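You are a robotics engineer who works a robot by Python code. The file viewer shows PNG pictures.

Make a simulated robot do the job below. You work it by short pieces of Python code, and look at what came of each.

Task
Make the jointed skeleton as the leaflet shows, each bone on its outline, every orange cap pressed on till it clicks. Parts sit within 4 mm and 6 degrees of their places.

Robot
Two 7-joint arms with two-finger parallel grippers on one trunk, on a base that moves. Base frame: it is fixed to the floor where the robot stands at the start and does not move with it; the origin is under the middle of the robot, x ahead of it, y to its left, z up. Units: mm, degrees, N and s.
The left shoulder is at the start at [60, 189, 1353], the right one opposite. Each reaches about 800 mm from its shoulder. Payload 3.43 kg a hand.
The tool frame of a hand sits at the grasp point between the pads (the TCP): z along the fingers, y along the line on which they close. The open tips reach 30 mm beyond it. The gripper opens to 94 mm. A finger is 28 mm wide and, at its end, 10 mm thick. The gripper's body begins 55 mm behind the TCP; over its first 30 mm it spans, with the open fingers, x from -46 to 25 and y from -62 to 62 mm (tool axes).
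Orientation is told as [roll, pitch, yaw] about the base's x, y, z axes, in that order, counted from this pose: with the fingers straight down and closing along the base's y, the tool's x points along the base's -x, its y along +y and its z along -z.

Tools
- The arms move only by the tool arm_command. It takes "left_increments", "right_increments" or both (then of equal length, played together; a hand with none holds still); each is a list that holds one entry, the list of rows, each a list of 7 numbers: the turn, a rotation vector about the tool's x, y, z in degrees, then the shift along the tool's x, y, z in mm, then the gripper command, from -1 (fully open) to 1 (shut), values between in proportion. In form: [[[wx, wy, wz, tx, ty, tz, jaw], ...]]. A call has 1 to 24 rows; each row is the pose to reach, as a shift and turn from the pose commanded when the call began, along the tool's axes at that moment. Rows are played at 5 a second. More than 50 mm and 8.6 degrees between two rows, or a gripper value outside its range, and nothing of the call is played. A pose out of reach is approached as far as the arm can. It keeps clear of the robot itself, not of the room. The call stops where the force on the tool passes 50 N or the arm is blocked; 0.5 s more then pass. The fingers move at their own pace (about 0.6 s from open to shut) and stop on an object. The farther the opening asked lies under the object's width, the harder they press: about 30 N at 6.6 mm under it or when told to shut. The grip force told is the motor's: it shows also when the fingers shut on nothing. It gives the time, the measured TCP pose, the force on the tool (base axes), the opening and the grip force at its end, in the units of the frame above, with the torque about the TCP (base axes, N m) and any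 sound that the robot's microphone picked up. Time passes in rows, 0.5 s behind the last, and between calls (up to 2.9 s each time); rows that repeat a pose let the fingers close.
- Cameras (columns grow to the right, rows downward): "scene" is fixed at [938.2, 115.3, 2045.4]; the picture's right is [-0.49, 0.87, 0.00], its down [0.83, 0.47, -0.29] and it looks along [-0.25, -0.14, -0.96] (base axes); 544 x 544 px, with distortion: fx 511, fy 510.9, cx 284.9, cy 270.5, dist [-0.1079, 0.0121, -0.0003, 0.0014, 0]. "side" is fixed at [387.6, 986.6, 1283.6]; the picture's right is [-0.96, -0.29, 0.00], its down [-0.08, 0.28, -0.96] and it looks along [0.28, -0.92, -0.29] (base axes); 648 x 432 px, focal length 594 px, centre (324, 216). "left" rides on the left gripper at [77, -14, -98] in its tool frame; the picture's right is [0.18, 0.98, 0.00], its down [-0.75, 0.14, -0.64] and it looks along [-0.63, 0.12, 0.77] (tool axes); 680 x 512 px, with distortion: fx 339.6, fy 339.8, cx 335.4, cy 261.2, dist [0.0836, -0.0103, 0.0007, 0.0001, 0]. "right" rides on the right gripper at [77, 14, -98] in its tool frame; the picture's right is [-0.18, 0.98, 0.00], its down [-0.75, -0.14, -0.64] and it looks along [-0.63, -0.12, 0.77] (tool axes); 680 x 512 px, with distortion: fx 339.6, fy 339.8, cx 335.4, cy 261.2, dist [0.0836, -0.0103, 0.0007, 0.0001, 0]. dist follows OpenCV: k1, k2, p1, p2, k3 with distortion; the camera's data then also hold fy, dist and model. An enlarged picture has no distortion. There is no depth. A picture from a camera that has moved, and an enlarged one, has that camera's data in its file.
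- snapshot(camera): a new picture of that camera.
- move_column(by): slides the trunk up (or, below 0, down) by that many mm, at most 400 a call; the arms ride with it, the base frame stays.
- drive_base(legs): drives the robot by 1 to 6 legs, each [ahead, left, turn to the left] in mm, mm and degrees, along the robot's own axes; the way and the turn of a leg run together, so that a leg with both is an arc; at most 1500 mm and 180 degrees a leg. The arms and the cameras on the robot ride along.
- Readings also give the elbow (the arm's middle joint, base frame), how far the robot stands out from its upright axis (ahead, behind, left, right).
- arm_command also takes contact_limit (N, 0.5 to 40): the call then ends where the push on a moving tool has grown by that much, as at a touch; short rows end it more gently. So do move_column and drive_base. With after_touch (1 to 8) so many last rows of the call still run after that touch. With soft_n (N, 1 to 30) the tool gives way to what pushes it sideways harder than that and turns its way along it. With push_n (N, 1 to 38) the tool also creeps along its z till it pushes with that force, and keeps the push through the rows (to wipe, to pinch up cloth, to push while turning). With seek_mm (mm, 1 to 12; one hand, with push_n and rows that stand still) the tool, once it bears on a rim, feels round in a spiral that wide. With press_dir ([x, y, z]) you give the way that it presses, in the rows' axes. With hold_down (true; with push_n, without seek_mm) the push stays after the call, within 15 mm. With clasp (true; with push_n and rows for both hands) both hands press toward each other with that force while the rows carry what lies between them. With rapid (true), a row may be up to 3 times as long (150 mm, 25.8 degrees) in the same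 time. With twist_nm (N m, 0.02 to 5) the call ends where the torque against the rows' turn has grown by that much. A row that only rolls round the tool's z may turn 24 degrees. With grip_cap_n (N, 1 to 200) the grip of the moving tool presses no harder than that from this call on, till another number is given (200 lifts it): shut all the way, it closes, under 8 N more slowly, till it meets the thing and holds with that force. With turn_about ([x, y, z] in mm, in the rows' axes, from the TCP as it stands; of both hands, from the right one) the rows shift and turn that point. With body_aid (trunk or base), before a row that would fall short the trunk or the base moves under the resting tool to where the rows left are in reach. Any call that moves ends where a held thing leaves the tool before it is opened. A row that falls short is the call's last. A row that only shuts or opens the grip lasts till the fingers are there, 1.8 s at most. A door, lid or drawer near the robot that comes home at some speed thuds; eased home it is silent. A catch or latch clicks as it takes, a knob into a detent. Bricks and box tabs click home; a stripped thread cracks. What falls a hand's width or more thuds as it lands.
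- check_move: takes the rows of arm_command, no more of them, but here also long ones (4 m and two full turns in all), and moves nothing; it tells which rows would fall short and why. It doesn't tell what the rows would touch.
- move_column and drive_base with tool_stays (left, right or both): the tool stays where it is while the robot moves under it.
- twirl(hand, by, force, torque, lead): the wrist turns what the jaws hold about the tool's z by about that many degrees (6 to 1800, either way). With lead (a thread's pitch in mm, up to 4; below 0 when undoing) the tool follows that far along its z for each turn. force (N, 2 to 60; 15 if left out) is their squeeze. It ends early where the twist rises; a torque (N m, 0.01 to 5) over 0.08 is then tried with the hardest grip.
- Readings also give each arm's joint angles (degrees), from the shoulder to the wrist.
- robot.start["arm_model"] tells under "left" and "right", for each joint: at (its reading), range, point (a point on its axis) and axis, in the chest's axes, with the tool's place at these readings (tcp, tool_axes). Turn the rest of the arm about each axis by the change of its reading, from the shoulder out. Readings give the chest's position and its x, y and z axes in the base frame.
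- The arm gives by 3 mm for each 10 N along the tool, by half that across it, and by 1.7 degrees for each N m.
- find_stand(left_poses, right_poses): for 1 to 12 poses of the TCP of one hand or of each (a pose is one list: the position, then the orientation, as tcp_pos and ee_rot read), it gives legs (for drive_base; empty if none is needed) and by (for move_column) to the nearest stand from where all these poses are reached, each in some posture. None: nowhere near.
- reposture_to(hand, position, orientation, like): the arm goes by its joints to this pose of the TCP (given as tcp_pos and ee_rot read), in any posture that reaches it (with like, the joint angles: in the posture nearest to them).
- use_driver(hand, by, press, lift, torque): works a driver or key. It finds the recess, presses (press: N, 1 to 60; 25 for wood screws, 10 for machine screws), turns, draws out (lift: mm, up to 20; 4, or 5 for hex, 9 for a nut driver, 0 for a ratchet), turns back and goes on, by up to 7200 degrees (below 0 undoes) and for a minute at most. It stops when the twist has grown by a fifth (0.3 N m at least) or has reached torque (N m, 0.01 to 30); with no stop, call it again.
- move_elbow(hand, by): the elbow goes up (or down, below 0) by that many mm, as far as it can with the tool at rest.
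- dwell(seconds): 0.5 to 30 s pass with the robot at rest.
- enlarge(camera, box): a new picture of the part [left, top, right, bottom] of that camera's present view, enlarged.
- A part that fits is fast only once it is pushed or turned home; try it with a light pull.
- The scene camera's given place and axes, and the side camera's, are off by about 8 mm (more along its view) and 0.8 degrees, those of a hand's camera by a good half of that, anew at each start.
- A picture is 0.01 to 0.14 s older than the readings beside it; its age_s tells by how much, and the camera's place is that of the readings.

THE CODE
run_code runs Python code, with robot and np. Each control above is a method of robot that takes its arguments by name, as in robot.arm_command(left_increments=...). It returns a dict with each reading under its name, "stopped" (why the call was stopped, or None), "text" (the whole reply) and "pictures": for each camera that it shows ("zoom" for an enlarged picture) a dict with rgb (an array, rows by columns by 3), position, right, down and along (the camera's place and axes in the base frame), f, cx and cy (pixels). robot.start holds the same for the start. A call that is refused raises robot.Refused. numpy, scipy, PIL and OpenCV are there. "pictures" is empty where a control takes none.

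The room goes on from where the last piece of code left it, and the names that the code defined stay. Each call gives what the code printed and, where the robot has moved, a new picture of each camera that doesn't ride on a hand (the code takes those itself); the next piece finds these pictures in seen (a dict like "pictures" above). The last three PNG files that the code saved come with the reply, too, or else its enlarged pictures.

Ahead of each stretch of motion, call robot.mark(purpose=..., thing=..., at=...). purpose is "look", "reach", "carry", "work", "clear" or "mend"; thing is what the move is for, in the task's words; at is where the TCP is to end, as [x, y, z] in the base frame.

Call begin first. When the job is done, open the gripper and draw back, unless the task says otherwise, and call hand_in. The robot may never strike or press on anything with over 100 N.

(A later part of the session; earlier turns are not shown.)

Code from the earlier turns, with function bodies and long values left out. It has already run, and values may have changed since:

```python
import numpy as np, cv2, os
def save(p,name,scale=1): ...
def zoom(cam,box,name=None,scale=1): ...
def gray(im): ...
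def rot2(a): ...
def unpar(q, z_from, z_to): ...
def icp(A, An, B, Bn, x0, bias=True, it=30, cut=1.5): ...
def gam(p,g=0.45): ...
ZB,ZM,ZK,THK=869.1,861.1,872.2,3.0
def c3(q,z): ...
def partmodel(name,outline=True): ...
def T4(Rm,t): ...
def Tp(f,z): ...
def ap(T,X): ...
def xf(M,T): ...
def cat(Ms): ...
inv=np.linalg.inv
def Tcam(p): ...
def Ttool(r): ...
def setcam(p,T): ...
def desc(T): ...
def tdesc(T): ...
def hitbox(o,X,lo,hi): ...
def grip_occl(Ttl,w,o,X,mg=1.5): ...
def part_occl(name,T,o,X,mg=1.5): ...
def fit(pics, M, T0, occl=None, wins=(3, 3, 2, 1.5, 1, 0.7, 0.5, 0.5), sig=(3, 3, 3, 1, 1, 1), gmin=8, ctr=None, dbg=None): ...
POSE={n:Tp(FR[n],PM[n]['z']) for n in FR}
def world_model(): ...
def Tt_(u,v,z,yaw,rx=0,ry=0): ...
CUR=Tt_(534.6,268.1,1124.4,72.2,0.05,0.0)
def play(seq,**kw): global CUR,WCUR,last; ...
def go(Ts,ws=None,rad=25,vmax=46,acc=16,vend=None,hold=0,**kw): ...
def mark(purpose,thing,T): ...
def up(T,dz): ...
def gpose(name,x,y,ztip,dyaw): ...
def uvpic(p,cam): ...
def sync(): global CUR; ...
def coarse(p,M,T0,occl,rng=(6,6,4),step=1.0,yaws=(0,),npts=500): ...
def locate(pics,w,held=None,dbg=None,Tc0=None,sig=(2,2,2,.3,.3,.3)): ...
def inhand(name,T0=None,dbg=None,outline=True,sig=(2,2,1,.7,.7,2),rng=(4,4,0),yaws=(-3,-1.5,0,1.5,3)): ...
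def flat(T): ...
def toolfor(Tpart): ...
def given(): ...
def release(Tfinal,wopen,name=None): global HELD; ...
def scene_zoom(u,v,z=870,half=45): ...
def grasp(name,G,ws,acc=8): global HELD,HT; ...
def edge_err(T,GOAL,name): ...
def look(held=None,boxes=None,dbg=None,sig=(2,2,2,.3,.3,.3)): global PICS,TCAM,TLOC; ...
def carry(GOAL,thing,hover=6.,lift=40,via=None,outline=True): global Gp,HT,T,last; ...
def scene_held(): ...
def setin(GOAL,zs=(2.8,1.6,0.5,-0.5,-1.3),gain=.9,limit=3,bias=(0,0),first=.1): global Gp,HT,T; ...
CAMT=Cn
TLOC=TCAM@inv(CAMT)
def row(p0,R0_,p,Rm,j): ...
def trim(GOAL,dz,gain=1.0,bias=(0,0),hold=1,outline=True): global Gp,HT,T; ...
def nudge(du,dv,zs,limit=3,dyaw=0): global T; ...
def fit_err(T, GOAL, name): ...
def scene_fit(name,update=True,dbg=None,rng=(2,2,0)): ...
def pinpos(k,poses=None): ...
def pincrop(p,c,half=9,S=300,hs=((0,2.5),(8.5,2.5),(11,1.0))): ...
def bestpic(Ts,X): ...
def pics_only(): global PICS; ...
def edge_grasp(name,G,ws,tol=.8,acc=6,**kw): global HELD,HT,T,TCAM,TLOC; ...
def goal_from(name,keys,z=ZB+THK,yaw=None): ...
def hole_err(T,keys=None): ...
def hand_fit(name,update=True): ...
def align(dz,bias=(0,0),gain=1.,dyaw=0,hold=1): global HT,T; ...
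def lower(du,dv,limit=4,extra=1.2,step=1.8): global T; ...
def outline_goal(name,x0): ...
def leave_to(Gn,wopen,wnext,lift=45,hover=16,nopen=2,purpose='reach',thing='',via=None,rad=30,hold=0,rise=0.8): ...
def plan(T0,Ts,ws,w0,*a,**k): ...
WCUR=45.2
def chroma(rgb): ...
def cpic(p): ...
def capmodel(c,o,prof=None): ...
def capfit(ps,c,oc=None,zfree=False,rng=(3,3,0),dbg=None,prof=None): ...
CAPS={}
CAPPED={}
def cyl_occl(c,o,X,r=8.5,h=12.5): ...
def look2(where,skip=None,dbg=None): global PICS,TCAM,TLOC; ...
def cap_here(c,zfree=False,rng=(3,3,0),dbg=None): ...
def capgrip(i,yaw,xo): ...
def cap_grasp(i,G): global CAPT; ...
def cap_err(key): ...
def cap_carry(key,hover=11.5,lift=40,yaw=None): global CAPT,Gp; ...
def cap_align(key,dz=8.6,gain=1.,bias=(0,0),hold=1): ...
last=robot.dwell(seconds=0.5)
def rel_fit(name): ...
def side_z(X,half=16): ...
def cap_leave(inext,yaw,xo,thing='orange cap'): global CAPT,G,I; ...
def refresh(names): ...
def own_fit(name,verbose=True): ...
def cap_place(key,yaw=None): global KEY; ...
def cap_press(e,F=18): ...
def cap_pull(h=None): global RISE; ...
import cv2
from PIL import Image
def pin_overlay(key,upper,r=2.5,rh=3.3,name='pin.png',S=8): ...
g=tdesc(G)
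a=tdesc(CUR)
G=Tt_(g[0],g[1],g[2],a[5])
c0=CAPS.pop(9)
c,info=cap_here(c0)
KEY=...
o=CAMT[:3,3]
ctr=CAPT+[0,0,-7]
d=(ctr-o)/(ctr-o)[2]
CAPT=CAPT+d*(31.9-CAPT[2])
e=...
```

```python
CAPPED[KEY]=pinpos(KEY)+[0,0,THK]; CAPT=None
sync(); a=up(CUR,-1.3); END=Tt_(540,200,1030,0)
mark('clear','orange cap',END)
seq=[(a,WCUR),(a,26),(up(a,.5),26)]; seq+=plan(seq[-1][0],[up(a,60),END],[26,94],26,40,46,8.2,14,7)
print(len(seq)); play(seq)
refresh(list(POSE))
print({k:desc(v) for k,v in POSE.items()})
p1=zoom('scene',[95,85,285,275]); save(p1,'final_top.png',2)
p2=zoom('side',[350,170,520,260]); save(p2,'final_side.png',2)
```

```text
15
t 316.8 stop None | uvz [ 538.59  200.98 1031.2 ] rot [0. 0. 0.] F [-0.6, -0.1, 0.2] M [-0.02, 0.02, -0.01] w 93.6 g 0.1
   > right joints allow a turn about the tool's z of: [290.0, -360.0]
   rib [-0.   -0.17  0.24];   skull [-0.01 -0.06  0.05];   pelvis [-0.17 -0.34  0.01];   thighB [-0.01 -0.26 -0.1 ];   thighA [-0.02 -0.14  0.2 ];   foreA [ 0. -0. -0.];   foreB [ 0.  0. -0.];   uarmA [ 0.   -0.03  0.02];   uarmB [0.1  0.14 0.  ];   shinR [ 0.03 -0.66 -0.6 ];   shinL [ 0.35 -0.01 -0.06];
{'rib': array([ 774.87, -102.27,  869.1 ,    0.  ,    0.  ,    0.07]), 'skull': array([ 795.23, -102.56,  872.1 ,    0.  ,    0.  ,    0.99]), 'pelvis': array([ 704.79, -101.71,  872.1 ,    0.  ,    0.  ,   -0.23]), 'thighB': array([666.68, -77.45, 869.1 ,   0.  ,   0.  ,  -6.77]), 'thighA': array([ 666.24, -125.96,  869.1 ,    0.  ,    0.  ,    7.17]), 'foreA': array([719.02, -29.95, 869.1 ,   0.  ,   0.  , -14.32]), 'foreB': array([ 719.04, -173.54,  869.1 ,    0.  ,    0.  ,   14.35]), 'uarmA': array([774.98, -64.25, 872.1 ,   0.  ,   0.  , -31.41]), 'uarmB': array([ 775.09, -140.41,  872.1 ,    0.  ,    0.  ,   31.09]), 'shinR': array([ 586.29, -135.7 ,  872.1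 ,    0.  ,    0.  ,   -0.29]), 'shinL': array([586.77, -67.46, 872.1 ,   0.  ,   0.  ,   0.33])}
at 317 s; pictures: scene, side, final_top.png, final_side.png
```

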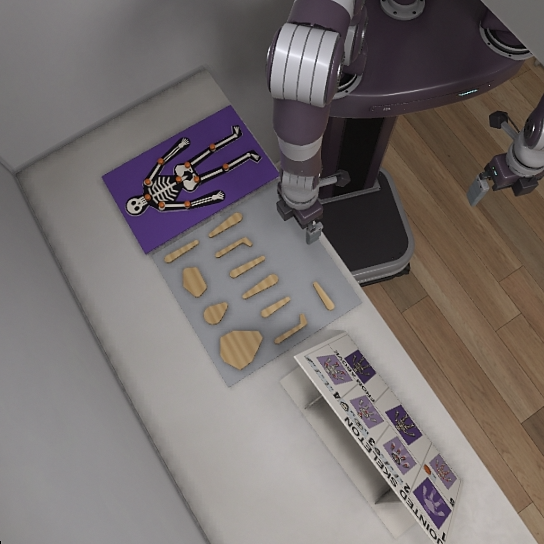

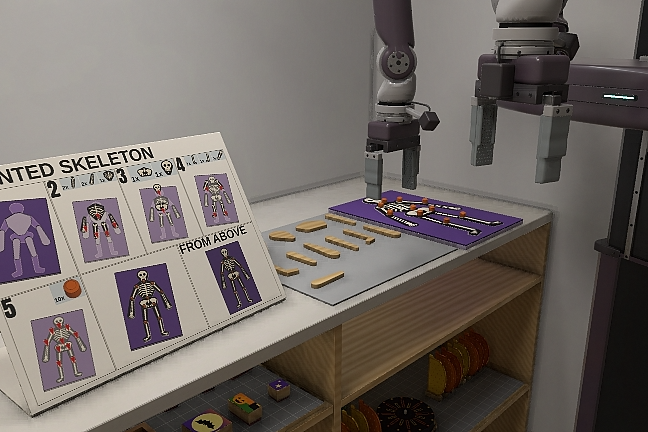

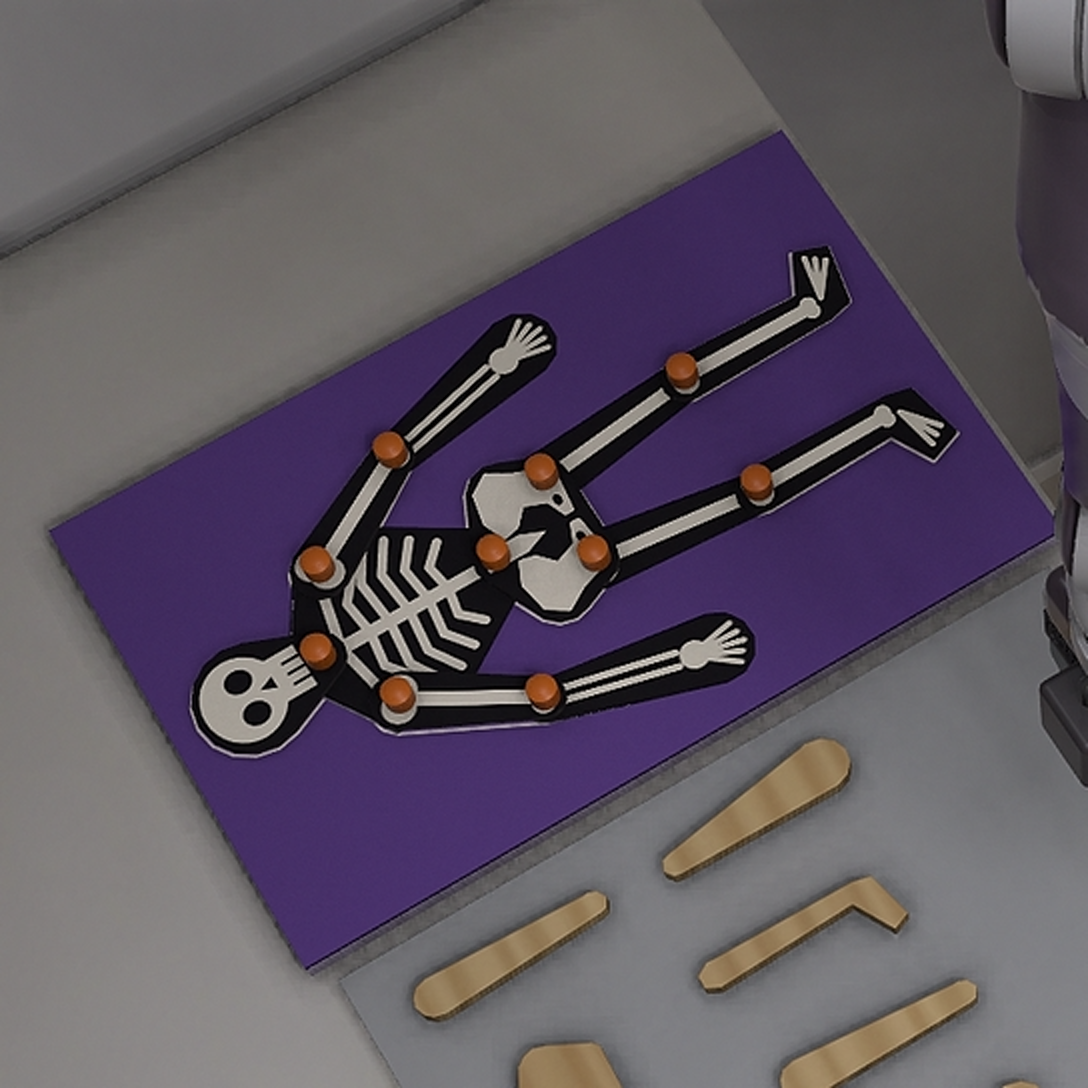

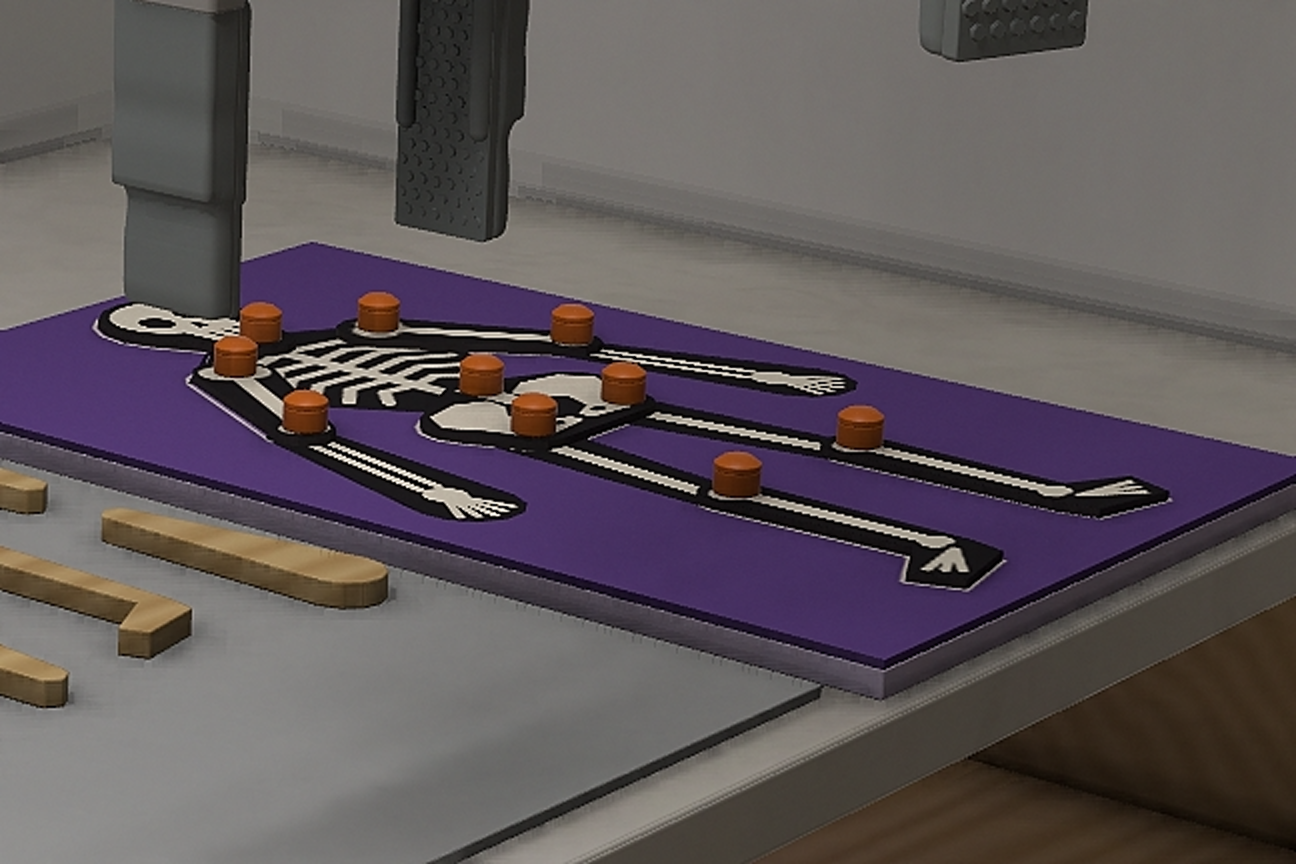

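```python
ref={'rib':(775.69,-101.85,.13),'thighA':(666.92,-126.1,7.11),'thighB':(667.29,-77.85,-7.08),'foreB':(720.1,-174.26,13.75),'foreA':(720.08,-29.42,-13.62),'skull':(795.7,-101.76,.15),'pelvis':(705.26,-101.89,-.07),'shinR':(586.56,-136.14,0),'shinL':(587.04,-67.87,.07),'uarmA':(775.7,-63.5,-31.5),'uarmB':(775.7,-140.2,31.5)}
for k,v in ref.items():
    d=desc(POSE[k]); print(k,round(float(np.hypot(d[0]-v[0],d[1]-v[1])),2),'mm',round(float(d[5]-v[2]),2),'deg')
a=side_z([770,-95,875],16)['rgb']; b=side_z([690,-105,875],20)['rgb']; c=side_z([590,-100,875],16)['rgb']; d=zoom('side',[90,235,290,368])['rgb']
Image.fromarray(np.vstack([np.hstack([a,b]),np.hstack([c,cv2.resize(d,(a.shape[1],a.shape[0]))])])).save('check.png')
```

```text
rib 0.92 mm -0.06 deg
thighA 0.7 mm 0.06 deg
thighB 0.73 mm 0.31 deg
foreB 1.29 mm 0.6 deg
foreA 1.19 mm -0.7 deg
skull 0.93 mm 0.84 deg
pelvis 0.5 mm -0.16 deg
shinR 0.52 mm -0.29 deg
shinL 0.49 mm 0.26 deg
uarmA 1.04 mm 0.09 deg
uarmB 0.65 mm -0.41 deg
at 317 s; pictures: check.png
```

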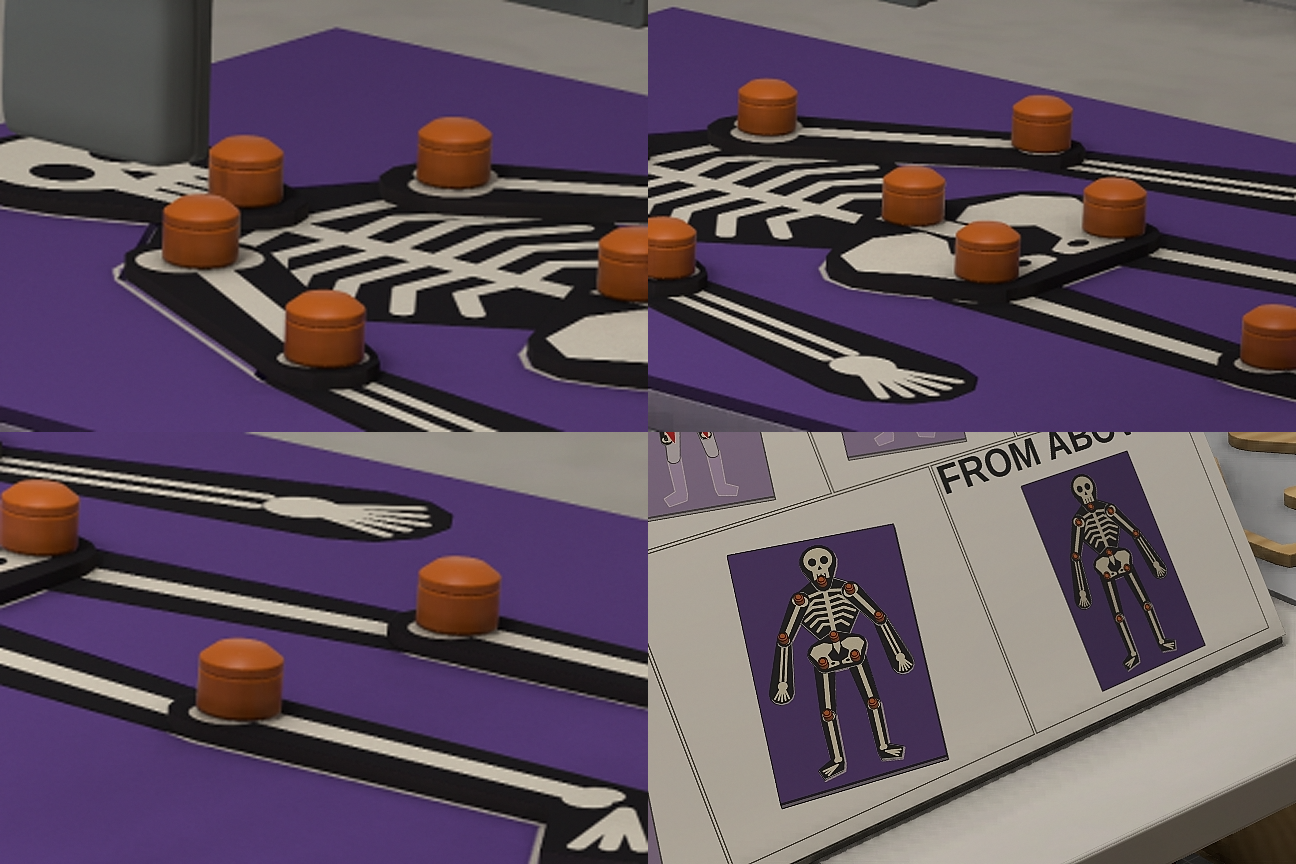

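Request:
hand_in()

```text
Handed in.
```

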